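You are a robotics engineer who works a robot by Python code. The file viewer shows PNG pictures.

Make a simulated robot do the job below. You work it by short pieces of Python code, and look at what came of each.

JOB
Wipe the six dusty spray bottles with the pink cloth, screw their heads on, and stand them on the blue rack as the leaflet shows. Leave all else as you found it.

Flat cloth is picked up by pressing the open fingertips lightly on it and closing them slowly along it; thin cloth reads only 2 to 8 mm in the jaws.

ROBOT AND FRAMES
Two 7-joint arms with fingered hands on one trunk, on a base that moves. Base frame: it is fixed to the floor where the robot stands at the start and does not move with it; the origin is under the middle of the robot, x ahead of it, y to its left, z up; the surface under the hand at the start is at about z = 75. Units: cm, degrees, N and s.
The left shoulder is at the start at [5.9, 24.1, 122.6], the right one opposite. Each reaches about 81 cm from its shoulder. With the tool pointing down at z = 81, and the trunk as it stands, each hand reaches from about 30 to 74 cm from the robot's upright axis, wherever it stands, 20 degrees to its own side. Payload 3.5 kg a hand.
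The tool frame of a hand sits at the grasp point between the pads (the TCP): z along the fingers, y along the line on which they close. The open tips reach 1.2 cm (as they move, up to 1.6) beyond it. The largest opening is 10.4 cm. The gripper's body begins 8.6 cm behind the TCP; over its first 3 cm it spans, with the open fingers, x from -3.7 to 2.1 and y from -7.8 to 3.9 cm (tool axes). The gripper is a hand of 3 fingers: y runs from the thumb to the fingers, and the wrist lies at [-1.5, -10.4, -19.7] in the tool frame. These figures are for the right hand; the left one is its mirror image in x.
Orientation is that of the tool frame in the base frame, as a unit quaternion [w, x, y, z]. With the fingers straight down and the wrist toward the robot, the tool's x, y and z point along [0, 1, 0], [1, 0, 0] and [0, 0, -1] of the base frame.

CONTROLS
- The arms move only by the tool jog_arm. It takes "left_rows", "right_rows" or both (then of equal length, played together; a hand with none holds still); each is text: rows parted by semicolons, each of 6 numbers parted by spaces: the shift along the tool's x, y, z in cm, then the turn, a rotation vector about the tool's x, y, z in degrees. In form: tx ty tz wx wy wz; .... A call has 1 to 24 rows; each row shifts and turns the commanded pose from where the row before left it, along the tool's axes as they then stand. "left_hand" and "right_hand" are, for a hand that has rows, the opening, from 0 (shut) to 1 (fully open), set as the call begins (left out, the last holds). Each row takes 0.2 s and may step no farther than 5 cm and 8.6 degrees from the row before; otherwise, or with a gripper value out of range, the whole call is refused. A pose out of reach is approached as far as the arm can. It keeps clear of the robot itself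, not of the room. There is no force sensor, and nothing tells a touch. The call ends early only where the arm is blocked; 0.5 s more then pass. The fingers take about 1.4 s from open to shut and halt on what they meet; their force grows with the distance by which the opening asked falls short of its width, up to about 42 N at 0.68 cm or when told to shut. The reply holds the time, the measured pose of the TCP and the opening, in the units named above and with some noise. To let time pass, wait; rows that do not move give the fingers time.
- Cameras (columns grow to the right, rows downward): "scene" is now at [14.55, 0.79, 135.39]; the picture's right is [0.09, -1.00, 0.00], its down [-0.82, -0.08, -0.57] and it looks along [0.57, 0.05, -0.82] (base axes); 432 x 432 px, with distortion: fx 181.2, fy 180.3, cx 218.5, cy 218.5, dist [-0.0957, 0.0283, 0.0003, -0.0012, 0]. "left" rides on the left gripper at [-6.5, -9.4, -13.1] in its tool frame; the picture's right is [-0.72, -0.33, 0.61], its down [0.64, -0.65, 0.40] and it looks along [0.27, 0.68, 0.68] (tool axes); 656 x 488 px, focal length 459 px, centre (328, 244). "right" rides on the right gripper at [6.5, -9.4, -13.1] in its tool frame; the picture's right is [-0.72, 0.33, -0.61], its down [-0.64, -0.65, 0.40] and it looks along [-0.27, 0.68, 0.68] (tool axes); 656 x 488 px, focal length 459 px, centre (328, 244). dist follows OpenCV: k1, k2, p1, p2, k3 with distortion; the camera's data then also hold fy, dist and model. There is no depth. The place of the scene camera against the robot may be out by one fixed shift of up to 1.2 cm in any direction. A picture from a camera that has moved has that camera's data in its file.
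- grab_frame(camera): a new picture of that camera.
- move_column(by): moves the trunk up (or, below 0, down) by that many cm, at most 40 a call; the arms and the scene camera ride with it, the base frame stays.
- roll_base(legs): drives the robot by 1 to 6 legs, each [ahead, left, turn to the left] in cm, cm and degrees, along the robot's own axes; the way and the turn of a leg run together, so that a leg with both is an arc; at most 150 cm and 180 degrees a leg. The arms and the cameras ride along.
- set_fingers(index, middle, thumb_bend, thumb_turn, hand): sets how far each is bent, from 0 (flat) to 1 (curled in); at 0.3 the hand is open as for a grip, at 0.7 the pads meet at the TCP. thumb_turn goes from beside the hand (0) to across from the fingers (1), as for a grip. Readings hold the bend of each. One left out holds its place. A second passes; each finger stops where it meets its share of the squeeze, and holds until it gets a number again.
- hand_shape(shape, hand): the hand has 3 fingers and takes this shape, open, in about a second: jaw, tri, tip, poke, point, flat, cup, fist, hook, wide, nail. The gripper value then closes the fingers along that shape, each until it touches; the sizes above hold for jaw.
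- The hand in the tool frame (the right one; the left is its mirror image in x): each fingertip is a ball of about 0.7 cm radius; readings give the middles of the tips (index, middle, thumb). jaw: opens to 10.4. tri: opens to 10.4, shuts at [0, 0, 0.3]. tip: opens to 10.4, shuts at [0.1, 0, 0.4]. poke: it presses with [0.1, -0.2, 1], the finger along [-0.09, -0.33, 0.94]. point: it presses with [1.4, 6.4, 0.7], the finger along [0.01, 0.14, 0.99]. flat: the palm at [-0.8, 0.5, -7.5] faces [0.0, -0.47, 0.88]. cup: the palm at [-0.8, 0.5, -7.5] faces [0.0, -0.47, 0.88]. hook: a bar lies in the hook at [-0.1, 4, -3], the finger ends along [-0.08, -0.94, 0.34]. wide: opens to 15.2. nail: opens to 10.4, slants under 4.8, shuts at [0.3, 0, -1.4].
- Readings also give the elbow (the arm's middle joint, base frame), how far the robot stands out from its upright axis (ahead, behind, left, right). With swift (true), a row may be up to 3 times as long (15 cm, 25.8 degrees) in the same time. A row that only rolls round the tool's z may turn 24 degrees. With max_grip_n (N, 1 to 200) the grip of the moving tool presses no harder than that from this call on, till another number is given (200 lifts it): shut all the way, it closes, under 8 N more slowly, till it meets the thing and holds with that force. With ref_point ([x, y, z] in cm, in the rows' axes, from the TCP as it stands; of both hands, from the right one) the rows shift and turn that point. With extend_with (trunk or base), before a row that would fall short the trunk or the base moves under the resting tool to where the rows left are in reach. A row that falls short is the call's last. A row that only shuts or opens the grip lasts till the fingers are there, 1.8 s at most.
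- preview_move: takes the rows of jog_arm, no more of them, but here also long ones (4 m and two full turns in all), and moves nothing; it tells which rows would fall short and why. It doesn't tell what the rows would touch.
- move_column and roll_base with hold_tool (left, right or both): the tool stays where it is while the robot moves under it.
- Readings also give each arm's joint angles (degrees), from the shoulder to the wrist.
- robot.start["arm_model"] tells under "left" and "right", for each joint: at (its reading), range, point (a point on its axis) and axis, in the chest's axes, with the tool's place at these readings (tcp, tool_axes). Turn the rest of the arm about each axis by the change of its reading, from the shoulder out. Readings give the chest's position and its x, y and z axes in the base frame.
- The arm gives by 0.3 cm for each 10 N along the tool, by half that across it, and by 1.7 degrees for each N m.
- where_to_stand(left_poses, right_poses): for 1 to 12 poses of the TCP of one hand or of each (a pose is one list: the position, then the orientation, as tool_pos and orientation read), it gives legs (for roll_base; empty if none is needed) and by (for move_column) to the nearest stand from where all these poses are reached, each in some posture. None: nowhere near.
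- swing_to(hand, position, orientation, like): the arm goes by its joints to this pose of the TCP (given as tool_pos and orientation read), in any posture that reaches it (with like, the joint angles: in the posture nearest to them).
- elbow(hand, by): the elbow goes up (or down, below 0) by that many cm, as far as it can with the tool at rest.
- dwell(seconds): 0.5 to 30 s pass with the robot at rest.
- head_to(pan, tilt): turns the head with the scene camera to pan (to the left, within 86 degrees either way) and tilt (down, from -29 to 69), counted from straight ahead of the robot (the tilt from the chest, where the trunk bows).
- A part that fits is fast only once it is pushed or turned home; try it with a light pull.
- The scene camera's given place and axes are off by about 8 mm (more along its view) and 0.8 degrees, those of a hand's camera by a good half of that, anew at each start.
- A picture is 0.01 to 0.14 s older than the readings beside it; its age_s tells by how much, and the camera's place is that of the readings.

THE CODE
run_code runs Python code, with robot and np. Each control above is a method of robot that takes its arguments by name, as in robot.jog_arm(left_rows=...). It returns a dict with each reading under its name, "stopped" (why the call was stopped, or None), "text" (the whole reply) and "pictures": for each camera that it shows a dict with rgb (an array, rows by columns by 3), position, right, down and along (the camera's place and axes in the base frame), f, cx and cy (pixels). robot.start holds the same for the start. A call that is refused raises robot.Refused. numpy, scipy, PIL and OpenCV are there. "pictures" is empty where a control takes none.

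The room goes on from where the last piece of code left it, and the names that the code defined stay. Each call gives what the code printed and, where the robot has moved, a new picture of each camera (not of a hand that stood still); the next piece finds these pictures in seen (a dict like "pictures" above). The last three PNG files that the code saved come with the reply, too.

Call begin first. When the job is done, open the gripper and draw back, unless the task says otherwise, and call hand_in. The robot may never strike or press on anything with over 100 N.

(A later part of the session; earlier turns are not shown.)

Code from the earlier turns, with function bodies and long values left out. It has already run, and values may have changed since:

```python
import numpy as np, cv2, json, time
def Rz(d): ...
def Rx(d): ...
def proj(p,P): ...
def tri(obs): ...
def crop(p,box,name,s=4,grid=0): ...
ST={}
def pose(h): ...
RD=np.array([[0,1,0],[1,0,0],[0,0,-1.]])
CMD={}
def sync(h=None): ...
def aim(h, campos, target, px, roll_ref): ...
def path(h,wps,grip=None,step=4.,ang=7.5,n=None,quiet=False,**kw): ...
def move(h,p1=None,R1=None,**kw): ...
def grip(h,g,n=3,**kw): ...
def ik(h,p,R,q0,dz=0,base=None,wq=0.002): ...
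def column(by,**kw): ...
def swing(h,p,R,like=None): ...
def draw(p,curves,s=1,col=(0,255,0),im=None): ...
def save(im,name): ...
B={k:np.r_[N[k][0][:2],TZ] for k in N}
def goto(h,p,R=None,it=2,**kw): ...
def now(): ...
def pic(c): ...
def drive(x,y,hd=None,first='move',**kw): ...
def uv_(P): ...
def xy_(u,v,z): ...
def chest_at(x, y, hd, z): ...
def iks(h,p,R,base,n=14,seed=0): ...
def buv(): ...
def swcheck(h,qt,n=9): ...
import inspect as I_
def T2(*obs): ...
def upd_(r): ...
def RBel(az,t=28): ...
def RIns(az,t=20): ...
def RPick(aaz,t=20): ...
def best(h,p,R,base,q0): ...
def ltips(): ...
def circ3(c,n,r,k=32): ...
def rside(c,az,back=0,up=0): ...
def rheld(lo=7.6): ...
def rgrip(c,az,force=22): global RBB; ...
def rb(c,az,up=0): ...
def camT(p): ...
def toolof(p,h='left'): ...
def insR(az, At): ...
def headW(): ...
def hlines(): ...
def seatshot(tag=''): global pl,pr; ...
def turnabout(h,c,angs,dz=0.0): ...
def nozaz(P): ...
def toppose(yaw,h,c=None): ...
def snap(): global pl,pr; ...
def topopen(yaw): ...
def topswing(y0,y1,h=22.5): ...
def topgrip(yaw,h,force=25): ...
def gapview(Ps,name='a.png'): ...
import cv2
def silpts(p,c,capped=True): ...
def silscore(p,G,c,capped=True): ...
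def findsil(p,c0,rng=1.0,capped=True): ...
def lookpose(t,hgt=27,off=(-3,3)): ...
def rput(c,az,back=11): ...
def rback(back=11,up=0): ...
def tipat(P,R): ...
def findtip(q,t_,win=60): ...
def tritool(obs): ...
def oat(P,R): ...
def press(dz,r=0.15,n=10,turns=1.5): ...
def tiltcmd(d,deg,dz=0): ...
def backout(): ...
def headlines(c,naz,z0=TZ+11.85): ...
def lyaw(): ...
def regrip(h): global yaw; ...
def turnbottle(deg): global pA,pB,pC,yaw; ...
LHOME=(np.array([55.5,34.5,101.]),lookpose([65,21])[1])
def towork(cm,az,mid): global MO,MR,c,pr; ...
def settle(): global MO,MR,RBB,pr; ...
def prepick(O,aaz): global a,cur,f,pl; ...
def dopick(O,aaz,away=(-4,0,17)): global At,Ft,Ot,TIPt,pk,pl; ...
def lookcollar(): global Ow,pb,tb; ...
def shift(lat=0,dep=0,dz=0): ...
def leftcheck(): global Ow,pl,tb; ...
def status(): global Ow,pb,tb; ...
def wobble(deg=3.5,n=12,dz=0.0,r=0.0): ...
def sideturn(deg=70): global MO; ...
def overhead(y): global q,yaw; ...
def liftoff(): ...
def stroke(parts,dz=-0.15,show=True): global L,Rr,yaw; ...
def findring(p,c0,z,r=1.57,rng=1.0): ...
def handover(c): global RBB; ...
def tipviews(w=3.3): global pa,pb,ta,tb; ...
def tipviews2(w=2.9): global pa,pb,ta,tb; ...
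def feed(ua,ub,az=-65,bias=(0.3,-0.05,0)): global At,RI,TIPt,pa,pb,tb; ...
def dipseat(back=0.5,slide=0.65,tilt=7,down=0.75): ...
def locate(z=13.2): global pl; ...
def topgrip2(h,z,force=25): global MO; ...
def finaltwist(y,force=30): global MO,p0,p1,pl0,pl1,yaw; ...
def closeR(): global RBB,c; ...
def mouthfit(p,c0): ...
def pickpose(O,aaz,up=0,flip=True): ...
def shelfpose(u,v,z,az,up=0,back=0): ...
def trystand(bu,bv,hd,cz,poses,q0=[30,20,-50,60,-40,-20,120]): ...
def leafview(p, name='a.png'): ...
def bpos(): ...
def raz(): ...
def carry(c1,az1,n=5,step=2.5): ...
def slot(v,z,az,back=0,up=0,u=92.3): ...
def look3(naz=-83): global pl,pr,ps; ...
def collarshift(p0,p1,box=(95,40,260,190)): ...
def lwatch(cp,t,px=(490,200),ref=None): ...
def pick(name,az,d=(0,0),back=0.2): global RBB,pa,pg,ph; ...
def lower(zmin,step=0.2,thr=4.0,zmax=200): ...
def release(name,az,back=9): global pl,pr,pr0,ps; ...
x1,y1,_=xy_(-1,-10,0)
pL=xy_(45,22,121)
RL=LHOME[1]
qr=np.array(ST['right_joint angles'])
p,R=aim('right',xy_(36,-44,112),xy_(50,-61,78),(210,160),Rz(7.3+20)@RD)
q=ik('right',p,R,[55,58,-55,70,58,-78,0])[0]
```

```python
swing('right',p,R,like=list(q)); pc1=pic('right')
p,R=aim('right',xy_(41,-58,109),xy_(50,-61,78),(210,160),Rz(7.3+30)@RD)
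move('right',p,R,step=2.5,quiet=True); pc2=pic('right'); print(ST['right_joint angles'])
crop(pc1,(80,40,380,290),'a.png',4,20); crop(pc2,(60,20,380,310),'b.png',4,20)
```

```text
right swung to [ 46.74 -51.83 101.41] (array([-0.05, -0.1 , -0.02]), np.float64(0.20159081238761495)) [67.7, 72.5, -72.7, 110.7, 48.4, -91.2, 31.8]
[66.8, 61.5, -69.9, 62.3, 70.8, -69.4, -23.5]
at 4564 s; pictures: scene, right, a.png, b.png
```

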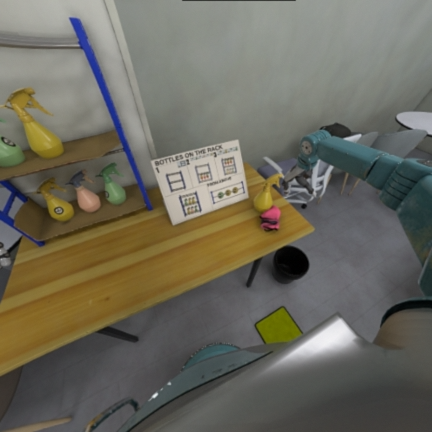

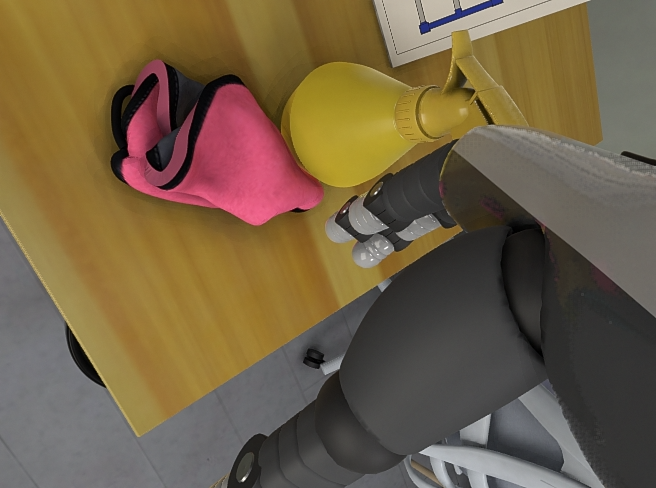

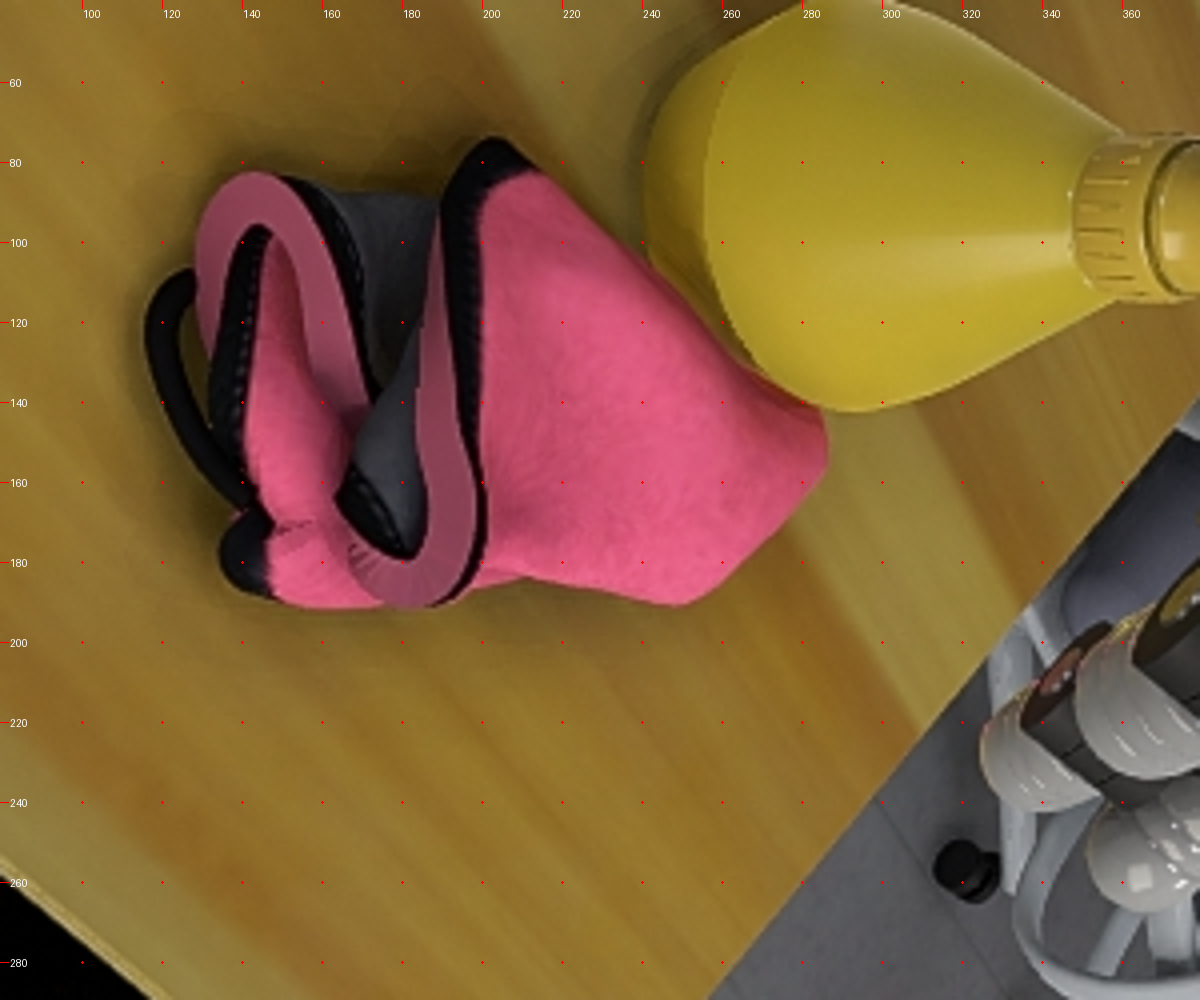

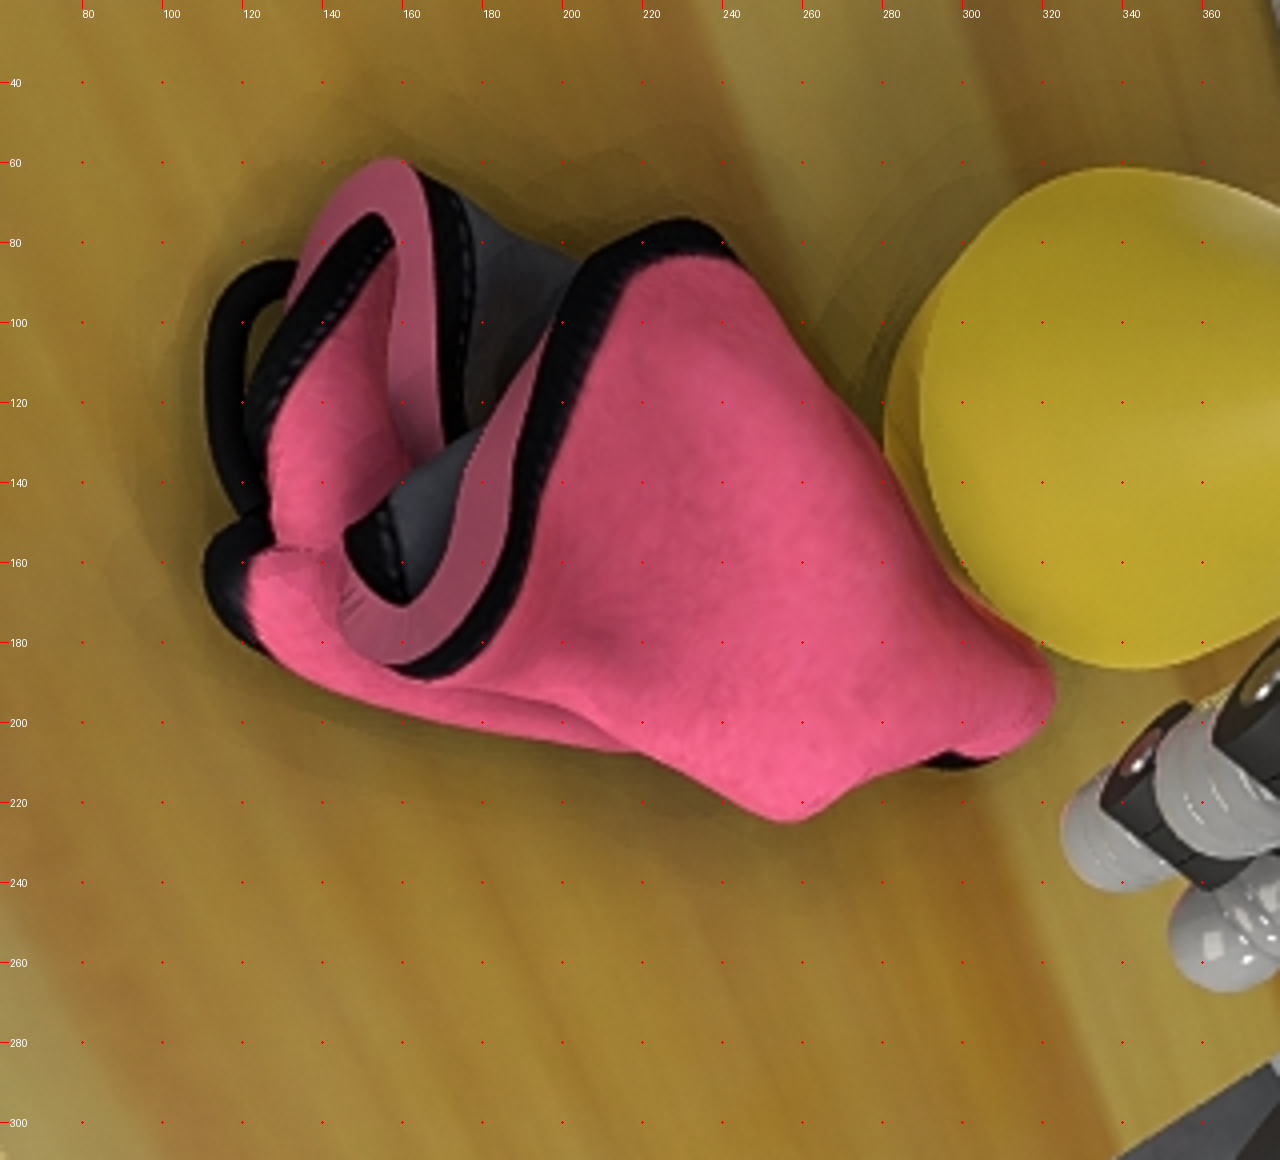

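```python
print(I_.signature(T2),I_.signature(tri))
for n,a,b in [('P1',(203,78),(230,77)),('P2',(182,185),(160,179)),('P3',(138,178),(114,163)),('P4',(143,88),(156,65)),('P5',(284,152),(320,193)),('P6',(250,189),(257,223)),('loop',(118,120),(115,110))]:
    r=T2(pc1,a,pc2,b); print(n,r if r is None else (uv_(r) if np.ndim(r)==1 and len(r)==3 else r))
sp=robot.start['pictures']; print(sp.keys())
save(np.hstack([cv2.resize(sp['scene']['rgb'],(488,488)),sp['left']['rgb'],sp['right']['rgb']]),'b.png')
print(proj(sp['scene'],np.array([46,-15,76.]))); crop(sp['scene'],(220,210,320,290),'a.png',10,10)
```

```text
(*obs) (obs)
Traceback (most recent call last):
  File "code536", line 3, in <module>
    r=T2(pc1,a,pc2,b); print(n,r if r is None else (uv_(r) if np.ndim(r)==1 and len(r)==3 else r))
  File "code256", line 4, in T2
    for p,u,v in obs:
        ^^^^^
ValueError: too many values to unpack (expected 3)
at 4564 s; pictures: none, as the robot has not moved
```

```python
for n,a,b in [('P1',(203,78),(230,77)),('P2',(182,185),(160,179)),('P3',(138,178),(114,163)),('P4',(143,88),(156,65)),('P5',(284,152),(320,193)),('P6',(250,189),(257,223)),('loop',(118,120),(115,110))]:
    r=T2((pc1,*a),(pc2,*b)); print(n,r)
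sp=robot.start['pictures']; print(sp.keys())
save(np.hstack([cv2.resize(sp['scene']['rgb'],(488,488)),sp['left']['rgb'],sp['right']['rgb']]),'b.png')
print(proj(sp['scene'],np.array([46,-15,76.]))); crop(sp['scene'],(220,210,320,290),'a.png',10,10)
```

```text
P1 (array([ 61.  , -49.09,  77.38]), [[-0.1, 0.1], [0.2, -0.1]])
P2 (array([ 54.16, -54.41,  79.16]), [[0.5, -0.8], [-0.9, 0.8]])
P3 (array([ 52.27, -52.89,  76.74]), [[0.1, -0.3], [-0.3, 0.2]])
P4 (array([ 56.55, -47.59,  76.56]), [[0.6, -0.8], [-0.9, 0.7]])
P5 (array([ 65.22, -58.49,  78.01]), [[1.6, -1.7], [-2.4, 1.6]])
P6 (array([ 59.8 , -59.08,  78.25]), [[0.3, -0.5], [-0.5, 0.4]])
loop (array([ 54.04, -49.39,  73.99]), [[-2.2, 3.8], [3.9, -3.4]])
dict_keys(['scene', 'right', 'left'])
[269.39 244.2 ]
at 4564 s; pictures: b.png, a.png
```

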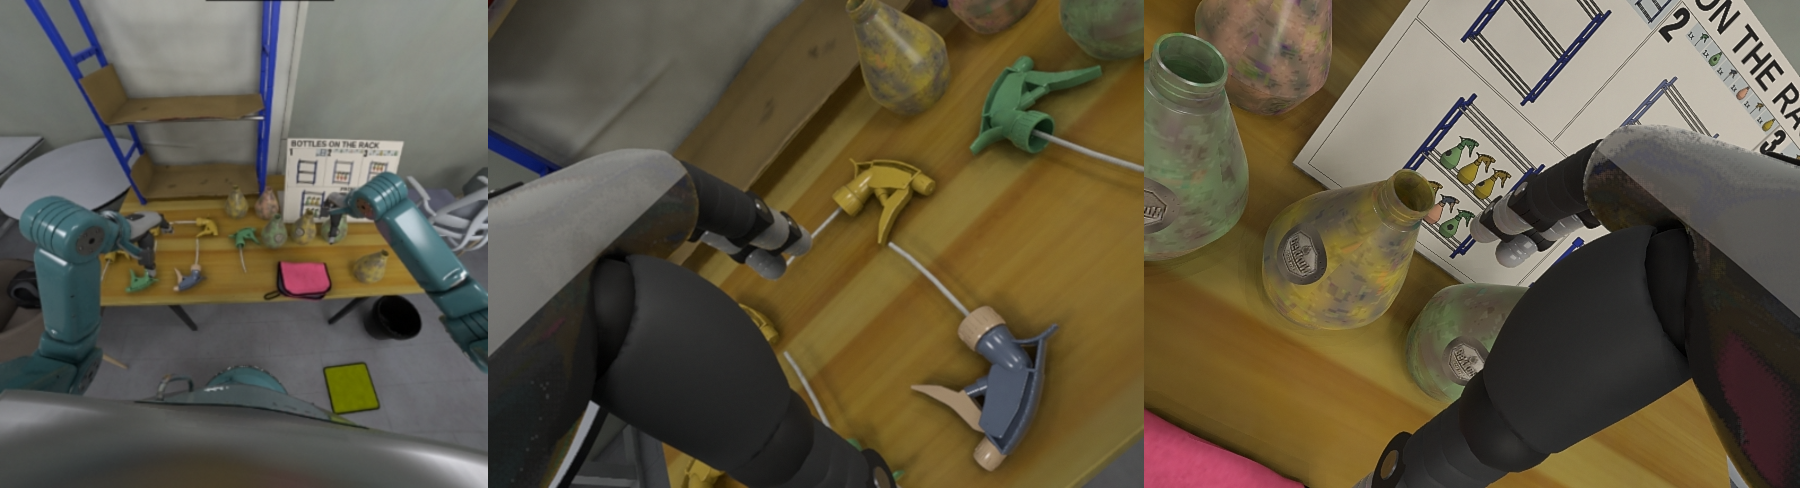

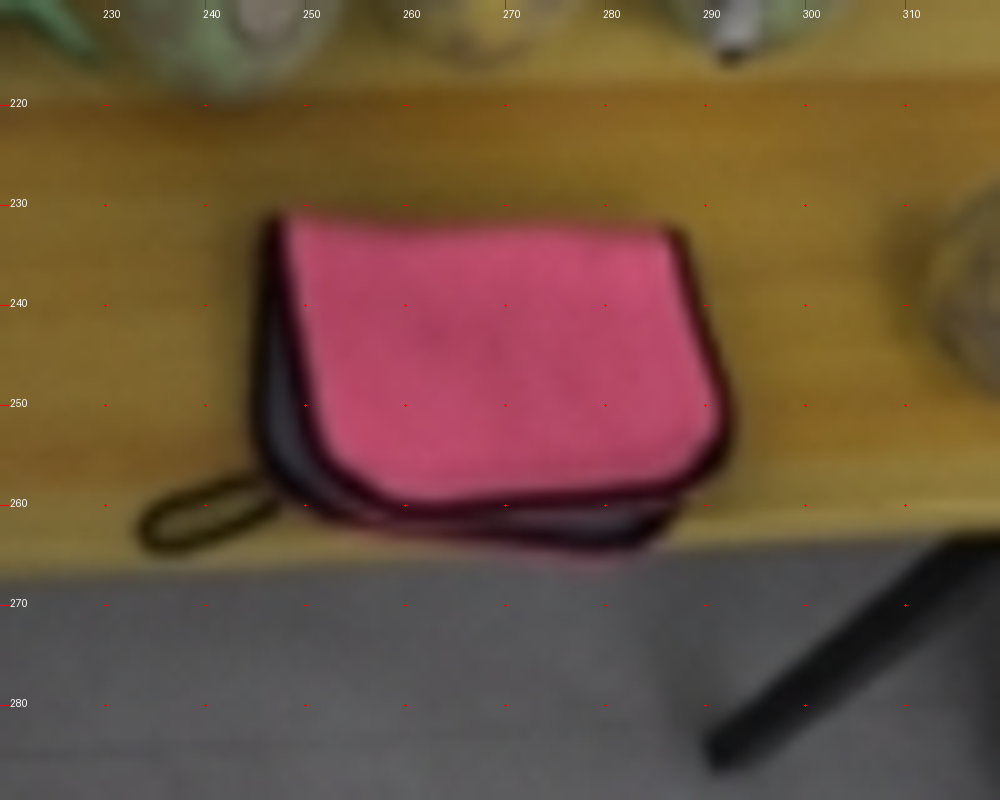

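```python
for cz in (129,119):
  base=chest_at(*ST['robot x, y, heading'],cz)
  for yw in (-83,-65,-45):
    for tl in (0,15):
      R=Rz(yw)@RD@Rx(-tl)
      s=iks('right',xy_(47.5,-58.8,76.6),R,base,n=8)
      print(cz,yw,tl,[(a,b,c) for a,b,c in s[:2]])
print(ST['right_joint angles'])
```

```text
129 -83 0 [(20.3, array([  40.,   -3.,   46.,   50.,  117.,   60., -109.]), array([ 27.4, -31.8, 105.4])), (14.9, array([ 49.,  -8.,  71.,  50., -84., -49.,  67.]), array([ 29.8, -29.3, 107.9]))]
129 -83 15 [(22.7, array([ 36.,  -0.,  28.,  43., 109.,  63., -87.]), array([ 26.2, -32.5, 104.4])), (19.1, array([ 39.,  -4.,  40.,  43., -82., -59.,  92.]), array([ 26.8, -31. , 105. ]))]
129 -65 0 [(26.0, array([  64.,   44., -108.,   61., -138.,   57.,  -57.]), array([ 30.1, -50.1, 116. ])), (21.7, array([  31.,   -1.,   38.,   61.,  135.,   55., -130.]), array([ 23.8, -32.6, 102.8]))]
129 -65 15 [(24.1, array([  23.,    1.,   21.,   61.,  123.,   54., -106.]), array([ 20.6, -33.5, 101.2])), (17.4, array([  66.,   37., -121.,   61., -147.,   67.,  -40.]), array([ 31.7, -47. , 115.2]))]
129 -45 0 [(14.1, array([  60.,   51., -103.,   67., -150.,   47.,  -68.]), array([ 27.7, -52.9, 116.3])), (12.7, array([  57.,   51.,  -97.,   67., -151.,   48.,  -71.]), array([ 27.1, -53.1, 115.6]))]
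129 -45 15 [(16.9, array([  12.,   13.,    8.,   71.,  147.,   46., -118.]), array([ 15.9, -39.8, 100.2])), (11.1, array([  68.,  -12.,  128.,   71., -144.,   20.,   56.]), array([ 33.7, -26.4, 113.9]))]
119 -83 0 [(17.0, array([  37.,   -6.,   36.,   81.,  129.,   79., -126.]), array([ 26.9, -29.7,  93.4])), (11.3, array([  96.,  -12.,  133.,   81.,   36.,   17., -115.]), array([ 39.8, -25.5, 115.4]))]
119 -83 15 [(18.7, array([  31.,   -4.,   23.,   80.,  120.,   78., -111.]), array([ 24.2, -30.4,  91.7])), (5.6, array([ 40., -17.,  46.,  80., -78., -62.,  63.]), array([ 26.7, -24.1,  94.6]))]
119 -65 0 [(24.2, array([  76.,   61., -102.,   89., -140.,   73.,  -60.]), array([ 29. , -56.1, 111.5])), (18.7, array([  29.,   -1.,   30.,   89.,  145.,   78., -140.]), array([ 23.5, -32.6,  91.3]))]
119 -65 15 [(24.9, array([  20.,    2.,   17.,   91.,  136.,   71., -124.]), array([ 19.5, -33.9,  89.7])), (13.8, array([  80.,   54., -115.,   91., -150.,   83.,  -44.]), array([ 31.5, -53.8, 111.2]))]
119 -45 0 [(28.0, array([ 23.,   5.,  27.,  94., -16., -74.,  23.]), array([ 20.7, -35.9,  90.3])), (15.7, array([  68.,   67.,  -93.,   94., -148.,   62.,  -76.]), array([ 25.8, -58.2, 111.2]))]
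119 -45 15 [(31.0, array([ 12.,   8.,  18.,  98., -24., -61.,  40.]), array([ 15.5, -37.6,  89.1])), (5.2, array([   9.,   17.,    9.,   98.,  159.,   65., -130.]), array([ 14.9, -41.9,  90. ]))]
[66.8, 61.5, -69.9, 62.3, 70.8, -69.4, -23.5]
at 4564 s; pictures: none, as the robot has not moved
```

```python
p,R=CMD['right']; move('right',xy_(38,-58,101),R,step=3,quiet=True)
RC=Rz(-68)@RD@Rx(-8)
pA_=xy_(42,-52,93)
q,e,m=ik('right',pA_,RC,[25,0,25,80,-45,-70,60]); print(q,e,m); swcheck('right',q)
q2,e,m=ik('right',xy_(47.5,-58.8,76.6),RC,q); print(q2,e,m)
```

```text
[ 16.13  -3.5   13.22 108.66 -44.43 -91.89  48.43] 0.0008532853013289332 19.50112467506098
0.0 [ 40. -47. 101.] | 0.12 [ 46. -43. 102.] | 0.25 [ 51. -39. 103.] | 0.38 [ 55. -35. 104.] | 0.5 [ 57. -33. 105.] | 0.62 [ 57. -33. 105.] | 0.75 [ 55. -36. 103.] | 0.88 [ 51. -39.  99.] | 1.0 [ 43. -42.  93.] | 
[ 24.77  10.19   8.93  58.35 -37.81 -63.6   76.23] 0.00019783601947390806 33.193451902048174
at 4566 s; pictures: scene, right
```

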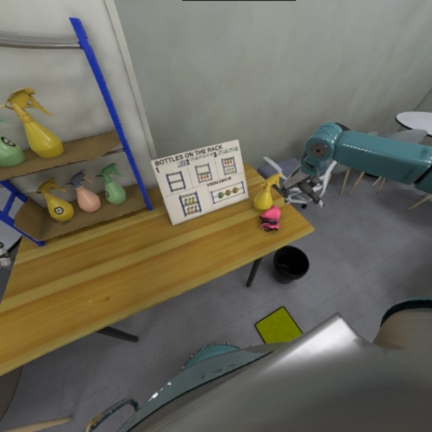

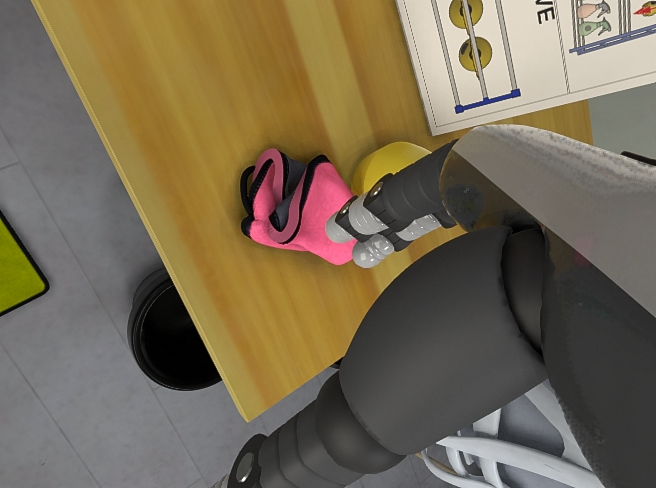

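```python
swing('right',pA_,RC,like=list(q))
column(-5); sync('right'); sync('left')
move('right',xy_(47.3,-58.6,84),RC,step=2,quiet=True); print(ST['right_joint angles'])
pr=pic('right'); 
tp,tR=pose('right'); T=np.array(ST['right_fingertips'])
W=[tp+tR@t for t in T]; print([uv_(w) for w in W])
save(draw(pr,[np.array([w,[w[0],w[1],75.1]]) for w in W],2),'a.png')
```

```text
right swung to [ 48.3  -46.22  92.98] (array([ 0.03,  0.02, -0.02]), np.float64(0.10167437772907957)) [14.3, 6.0, 5.5, 108.4, -36.9, -98.2, 56.4]
chest [3.92, -9.55, 124.18] [0.9877, 0.12, -0.1003] L [ 41.81  27.48 103.93] R [ 48.25 -46.36  88.07]
[22.3, 14.0, 7.2, 88.4, -29.2, -87.0, 62.3]
[array([ 49.31, -64.03,  84.54]), array([ 47.72, -64.59,  84.51]), array([ 45.84, -52.85,  83.18])]
at 4573 s; pictures: scene, right, left, a.png
```

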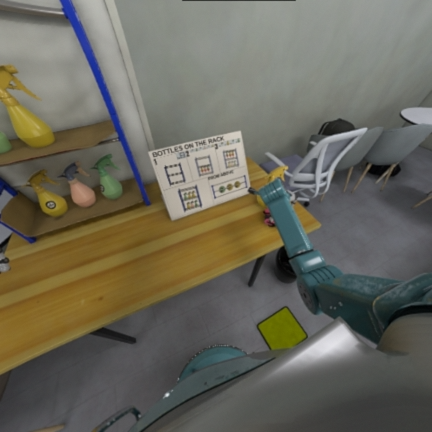

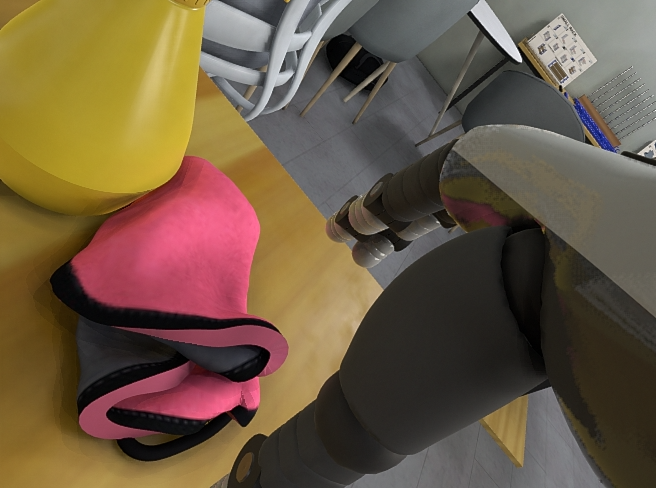

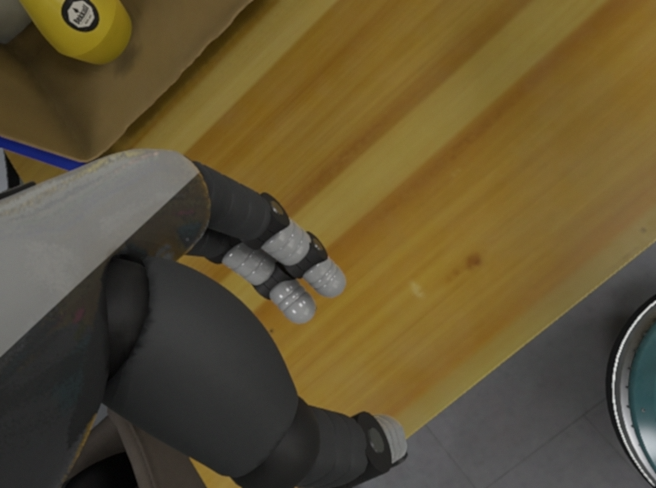

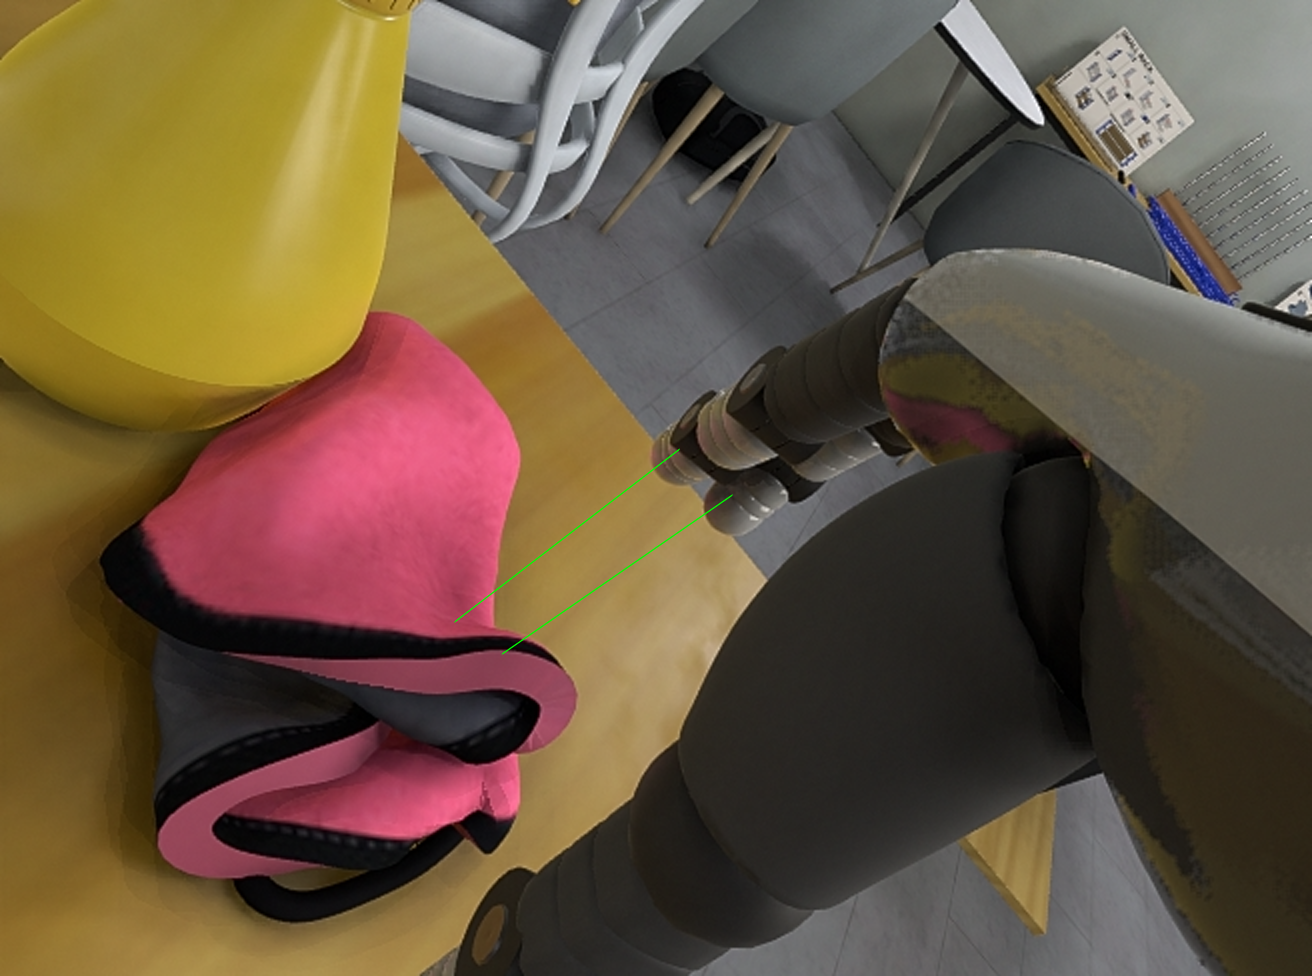

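```python
print(now())
sync('right'); move('right',xy_(47.3,-58.9,77.1),RC,step=1.5,quiet=True); print(uv_(pose('right')[0]))
grip('right',0.0,n=6,max_grip_n=12)
pa=pic('right')
p,R=CMD['right']; move('right',p+xy_(-3,1.5,1.0),R,step=1,quiet=True); print(ST['right_finger_gap'])
pr=pic('right'); save(np.hstack([pa['rgb'],pr['rgb']]),'a.png'); print(now())
```

```text
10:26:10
[ 47.38 -58.88  76.94]
right gap 0.03 tips [[0.6, 0.47, 0.57], [-1.12, 0.49, 0.45], [0.03, -1.89, 0.44]] bend [0.68, 0.7, 0.68, 1.0]
0.0
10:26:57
at 4583 s; pictures: scene, right, a.png
```

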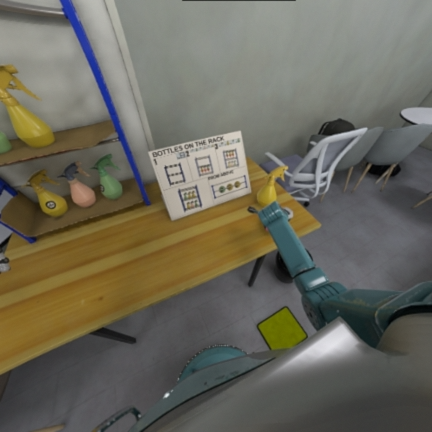

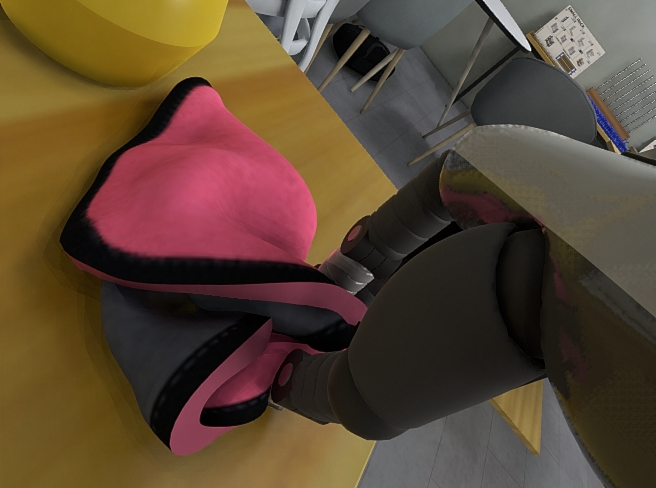

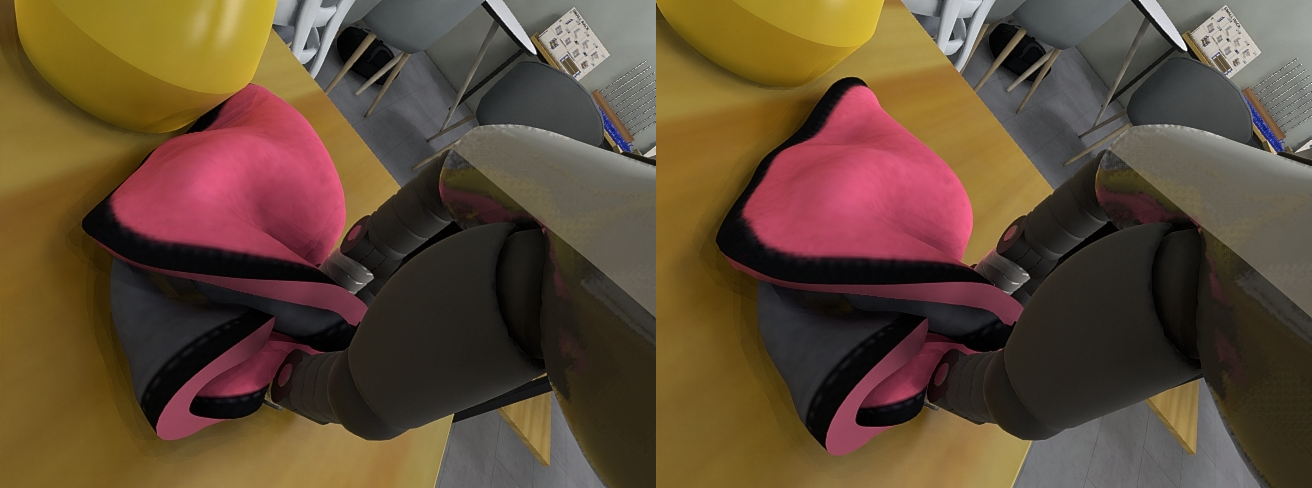

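```python
w=[(xy_(44.5,-52,78.6),RC),(xy_(46,-42,78.6),Rz(15)@RC),(xy_(48,-28,78.6),Rz(30)@RC),(xy_(48,-22,77.6),Rz(35)@RC)]
path('right',w,step=2.5,quiet=True); print(ST['right_finger_gap'],ST['right_joint angles'])
pa=pic('right')
grip('right',1.0,n=4); sync('right')
p,R=CMD['right']; move('right',p+[0,0,10],R,step=2.5,quiet=True)
pr=pic('right'); save(np.hstack([pa['rgb'],pr['rgb']]),'a.png'); print(now())
```

```text
0.0 [24.4, 2.1, -44.3, 82.8, -30.6, -88.8, 82.2]
right gap 9.48 tips [[0.54, 5.9, 0.32], [-1.1, 5.88, 0.31], [0.1, -5.77, 0.12]] bend [0.32, 0.3, 0.35, 0.97]
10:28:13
at 4598 s; pictures: scene, right, a.png
```

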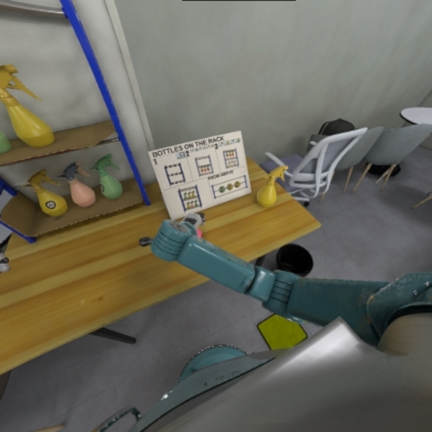

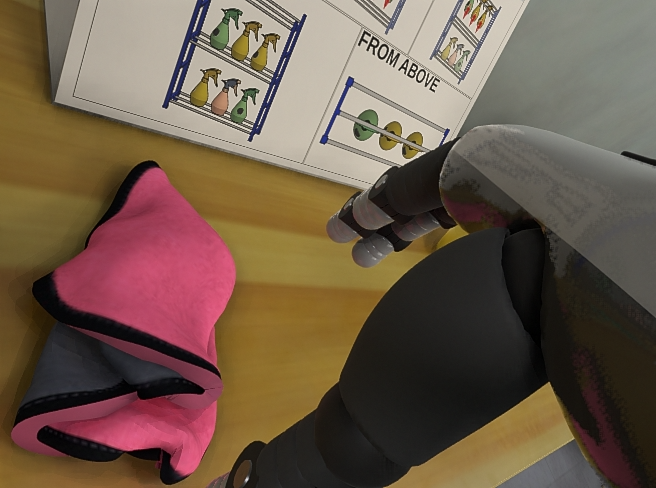

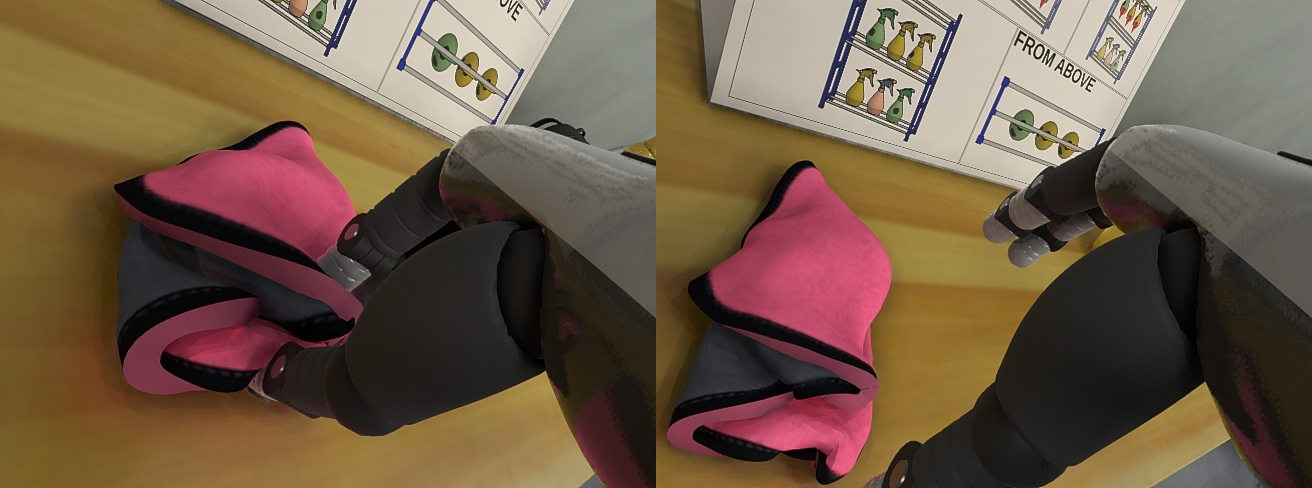

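```python
p,R=CMD['right']; move('right',xy_(43,-42,93),R,step=3,quiet=True)
for azg in (12,16):
  q=np.array([-20,10,20,100,-30,-30,130.])
  for b in (15,9,4,0):
    q,e,m=ik('right',*rside(B['y1'],azg,b),q); print(azg,b,q.round(0),round(e,2),round(m))
p,R=rside(B['y1'],12,15,2); q,e,m=ik('right',p,R,[-20,10,20,100,-30,-30,130.]); print(q); swcheck('right',q); print(ST['right_joint angles'])
```

```text
12 15 [ -1.  13.  27.  95.  -6. -28.  94.] 0.0 36
12 9 [ 11.   9.  28.  79. -10. -21.  89.] 0.0 32
12 4 [ 22.   7.  32.  63. -15. -13.  85.] 0.0 30
12 0 [ 34.   7.  42.  44. -20.  -2.  77.] 0.0 30
16 15 [ -3.  19.  25.  92.   3. -25.  92.] 0.0 42
16 9 [ 10.  14.  26.  78.   1. -20.  83.] 0.0 37
16 4 [ 20.  12.  27.  62.  -3. -12.  80.] 0.0 35
16 0 [31. 12. 31. 43. -5. -3. 73.] 0.0 35
[ -1.65  13.65  27.18  98.66  -4.6  -31.89  93.98]
0.0 [ 44. -31.  93.] | 0.12 [ 47. -33.  93.] | 0.25 [ 49. -34.  92.] | 0.38 [ 51. -37.  92.] | 0.5 [ 52. -39.  91.] | 0.62 [ 52. -43.  90.] | 0.75 [ 52. -46.  90.] | 0.88 [ 51. -49.  89.] | 1.0 [ 49. -53.  88.] | 
[14.4, 29.7, -17.6, 129.2, -8.3, -104.4, 58.4]
at 4602 s; pictures: scene, right
```

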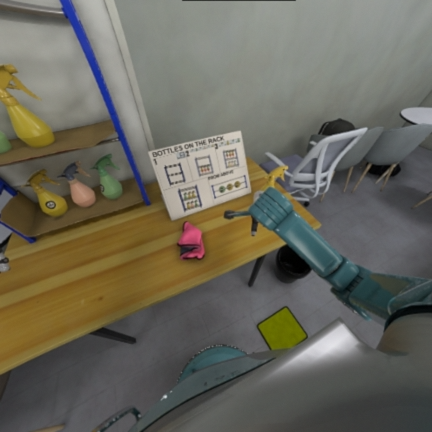

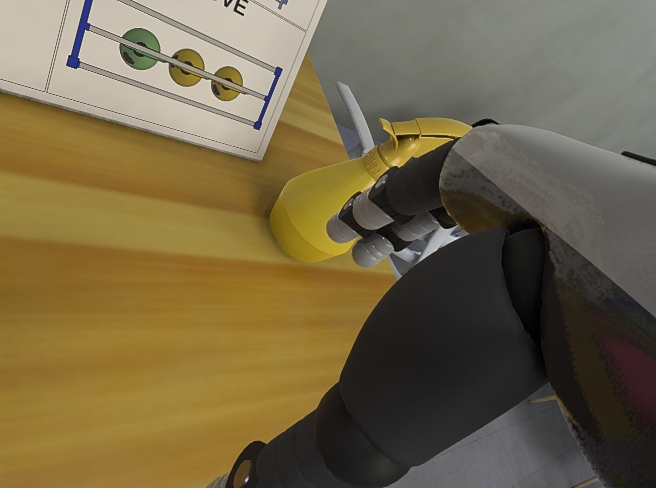

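```python
p,R=rside(B['y1'],13,19,5); q,e,m=ik('right',p,R,[-10,15,25,105,-5,-35,95.]); swcheck('right',q)
swing('right',p,R,like=list(q)); column(-6); sync('right'); sync('left')
move('right',*rside(B['y1'],13,12),step=2,quiet=True); sync('right')
goto('right',*rside(B['y1'],13,9),it=1,step=1.5)
pr=pic('right'); save(draw(pr,headlines(B['y1'],-94),2),'a.png')
```

```text
0.0 [ 44. -31.  93.] | 0.12 [ 46. -32.  93.] | 0.25 [ 48. -34.  93.] | 0.38 [ 49. -36.  93.] | 0.5 [ 50. -39.  92.] | 0.62 [ 50. -42.  92.] | 0.75 [ 49. -45.  93.] | 0.88 [ 48. -49.  93.] | 1.0 [ 45. -54.  93.] | 
right swung to [ 51.65 -58.12  92.8 ] (array([ 0.07, -0.02,  0.01]), np.float64(0.16763368242693794)) [-6.0, 12.5, 34.3, 111.3, 7.1, -40.2, 83.3]
chest [5.56, -9.39, 118.08] [0.9818, 0.1192, -0.1479] L [41.73 27.54 98.03] R [ 51.55 -58.13  86.76]
right goto [ 60.1  -56.11  83.21] err [-0.09  0.01  0.11] 0.2 q [8.8, 12.0, 27.9, 95.3, -2.8, -33.9, 86.5]
at 4620 s; pictures: scene, right, left, a.png
```

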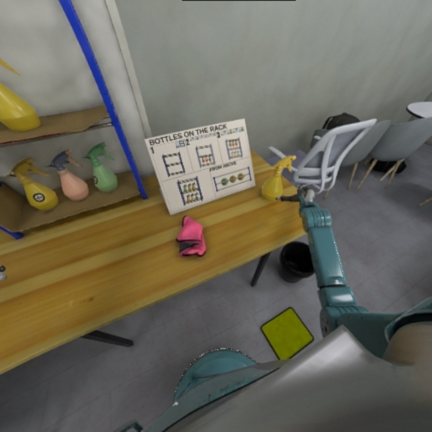

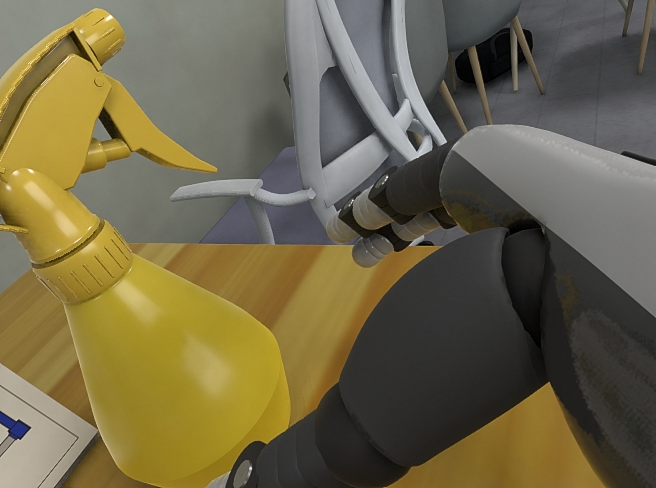

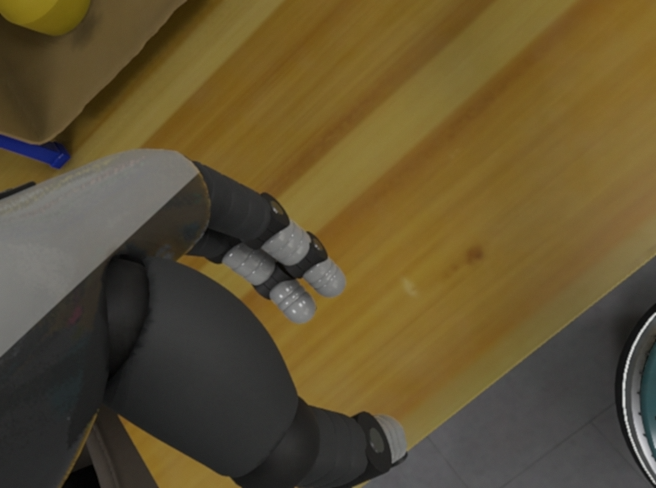

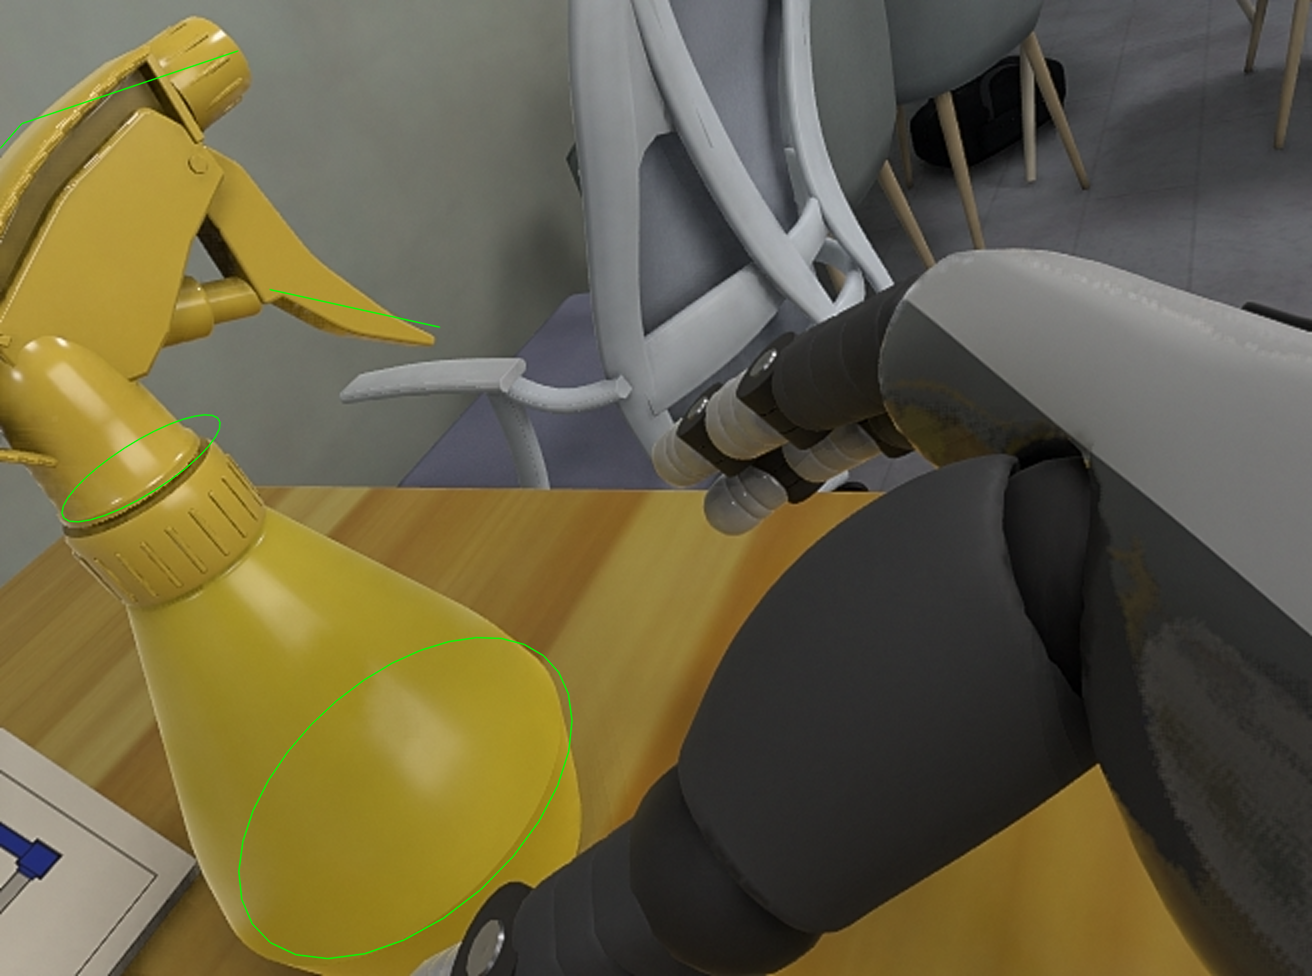

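```python
pick('y1',13,d=(0,0.1),back=0.15)
carry(xy_(52,-56,81),13,n=3); column(22.5); sync('right'); sync('left')
carry(xy_(49,-26,104),10,n=6,step=3); rheld(); print(ST['right_joint angles'])
x,y,_=xy_(15.5,5.5,0); drive(x,y,27,first='turn'); sync('right'); sync('left'); print(buv(),uv_(bpos()),uv_(pose('left')[0]),raz()); rheld()
upd_(robot.head_to(pan=-20,tilt=35))
carry(xy_(71,4,113.2),24,n=4,step=2)
pL,RL=aim('left',xy_(52,30,121),xy_(87,-1,115),(490,200),Rz(-30)@RD@Rx(-30))
q=ik('left',pL,RL,[40,18,-32,83,87,-38,-47])[0]; print(uv_(pL),q); swcheck('left',q)
```

```text
right goto [ 67.83 -54.14  78.86] err [ 0.03  0.12 -0.08] 0.1 q [25.3, 8.5, 28.2, 70.2, -13.6, -21.6, 86.3]
right gap 8.56 tips [[0.72, 5.0, 0.54], [-1.09, 4.69, 0.35], [-0.01, -4.87, 0.38]] bend [0.36, 0.39, 0.37, 0.99]
(array([-3.33,  0.  ,  1.77]), array([ 0.88, -0.  , -0.47])) (array([ 7.5, -2.4]), 0.91)
chest [1.2, -10.04, 140.61] [0.9924, 0.1205, -0.0228] L [ 41.71  27.45 120.41] R [ 58.55 -48.97 107.33]
[11.3, 3.4, -38.9, 100.0, -56.0, -85.0, 143.2]
base [14.28, 7.47, 27.4] L [ 39.7   57.24 120.4 ] R [ 66.07  16.75 107.92]
[15.11  5.59] [ 67.66   8.25 104.15] [ 46.7   51.73 120.51] 30.673577753090793
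[ 68.48  25.02 118.58] [ 39.13  16.85 -33.04  82.63  86.36 -37.28 -49.19]
0.0 [ 46.  32. 120.] | 0.12 [ 48.  28. 119.] | 0.25 [ 49.  23. 117.] | 0.38 [ 51.  19. 117.] | 0.5 [ 52.  14. 116.] | 0.62 [ 53.  10. 116.] | 0.75 [ 55.   6. 117.] | 0.88 [ 56.   3. 118.] | 1.0 [ 57.  -0. 119.] |
at 4652 s; pictures: scene, right, left, b.png
```

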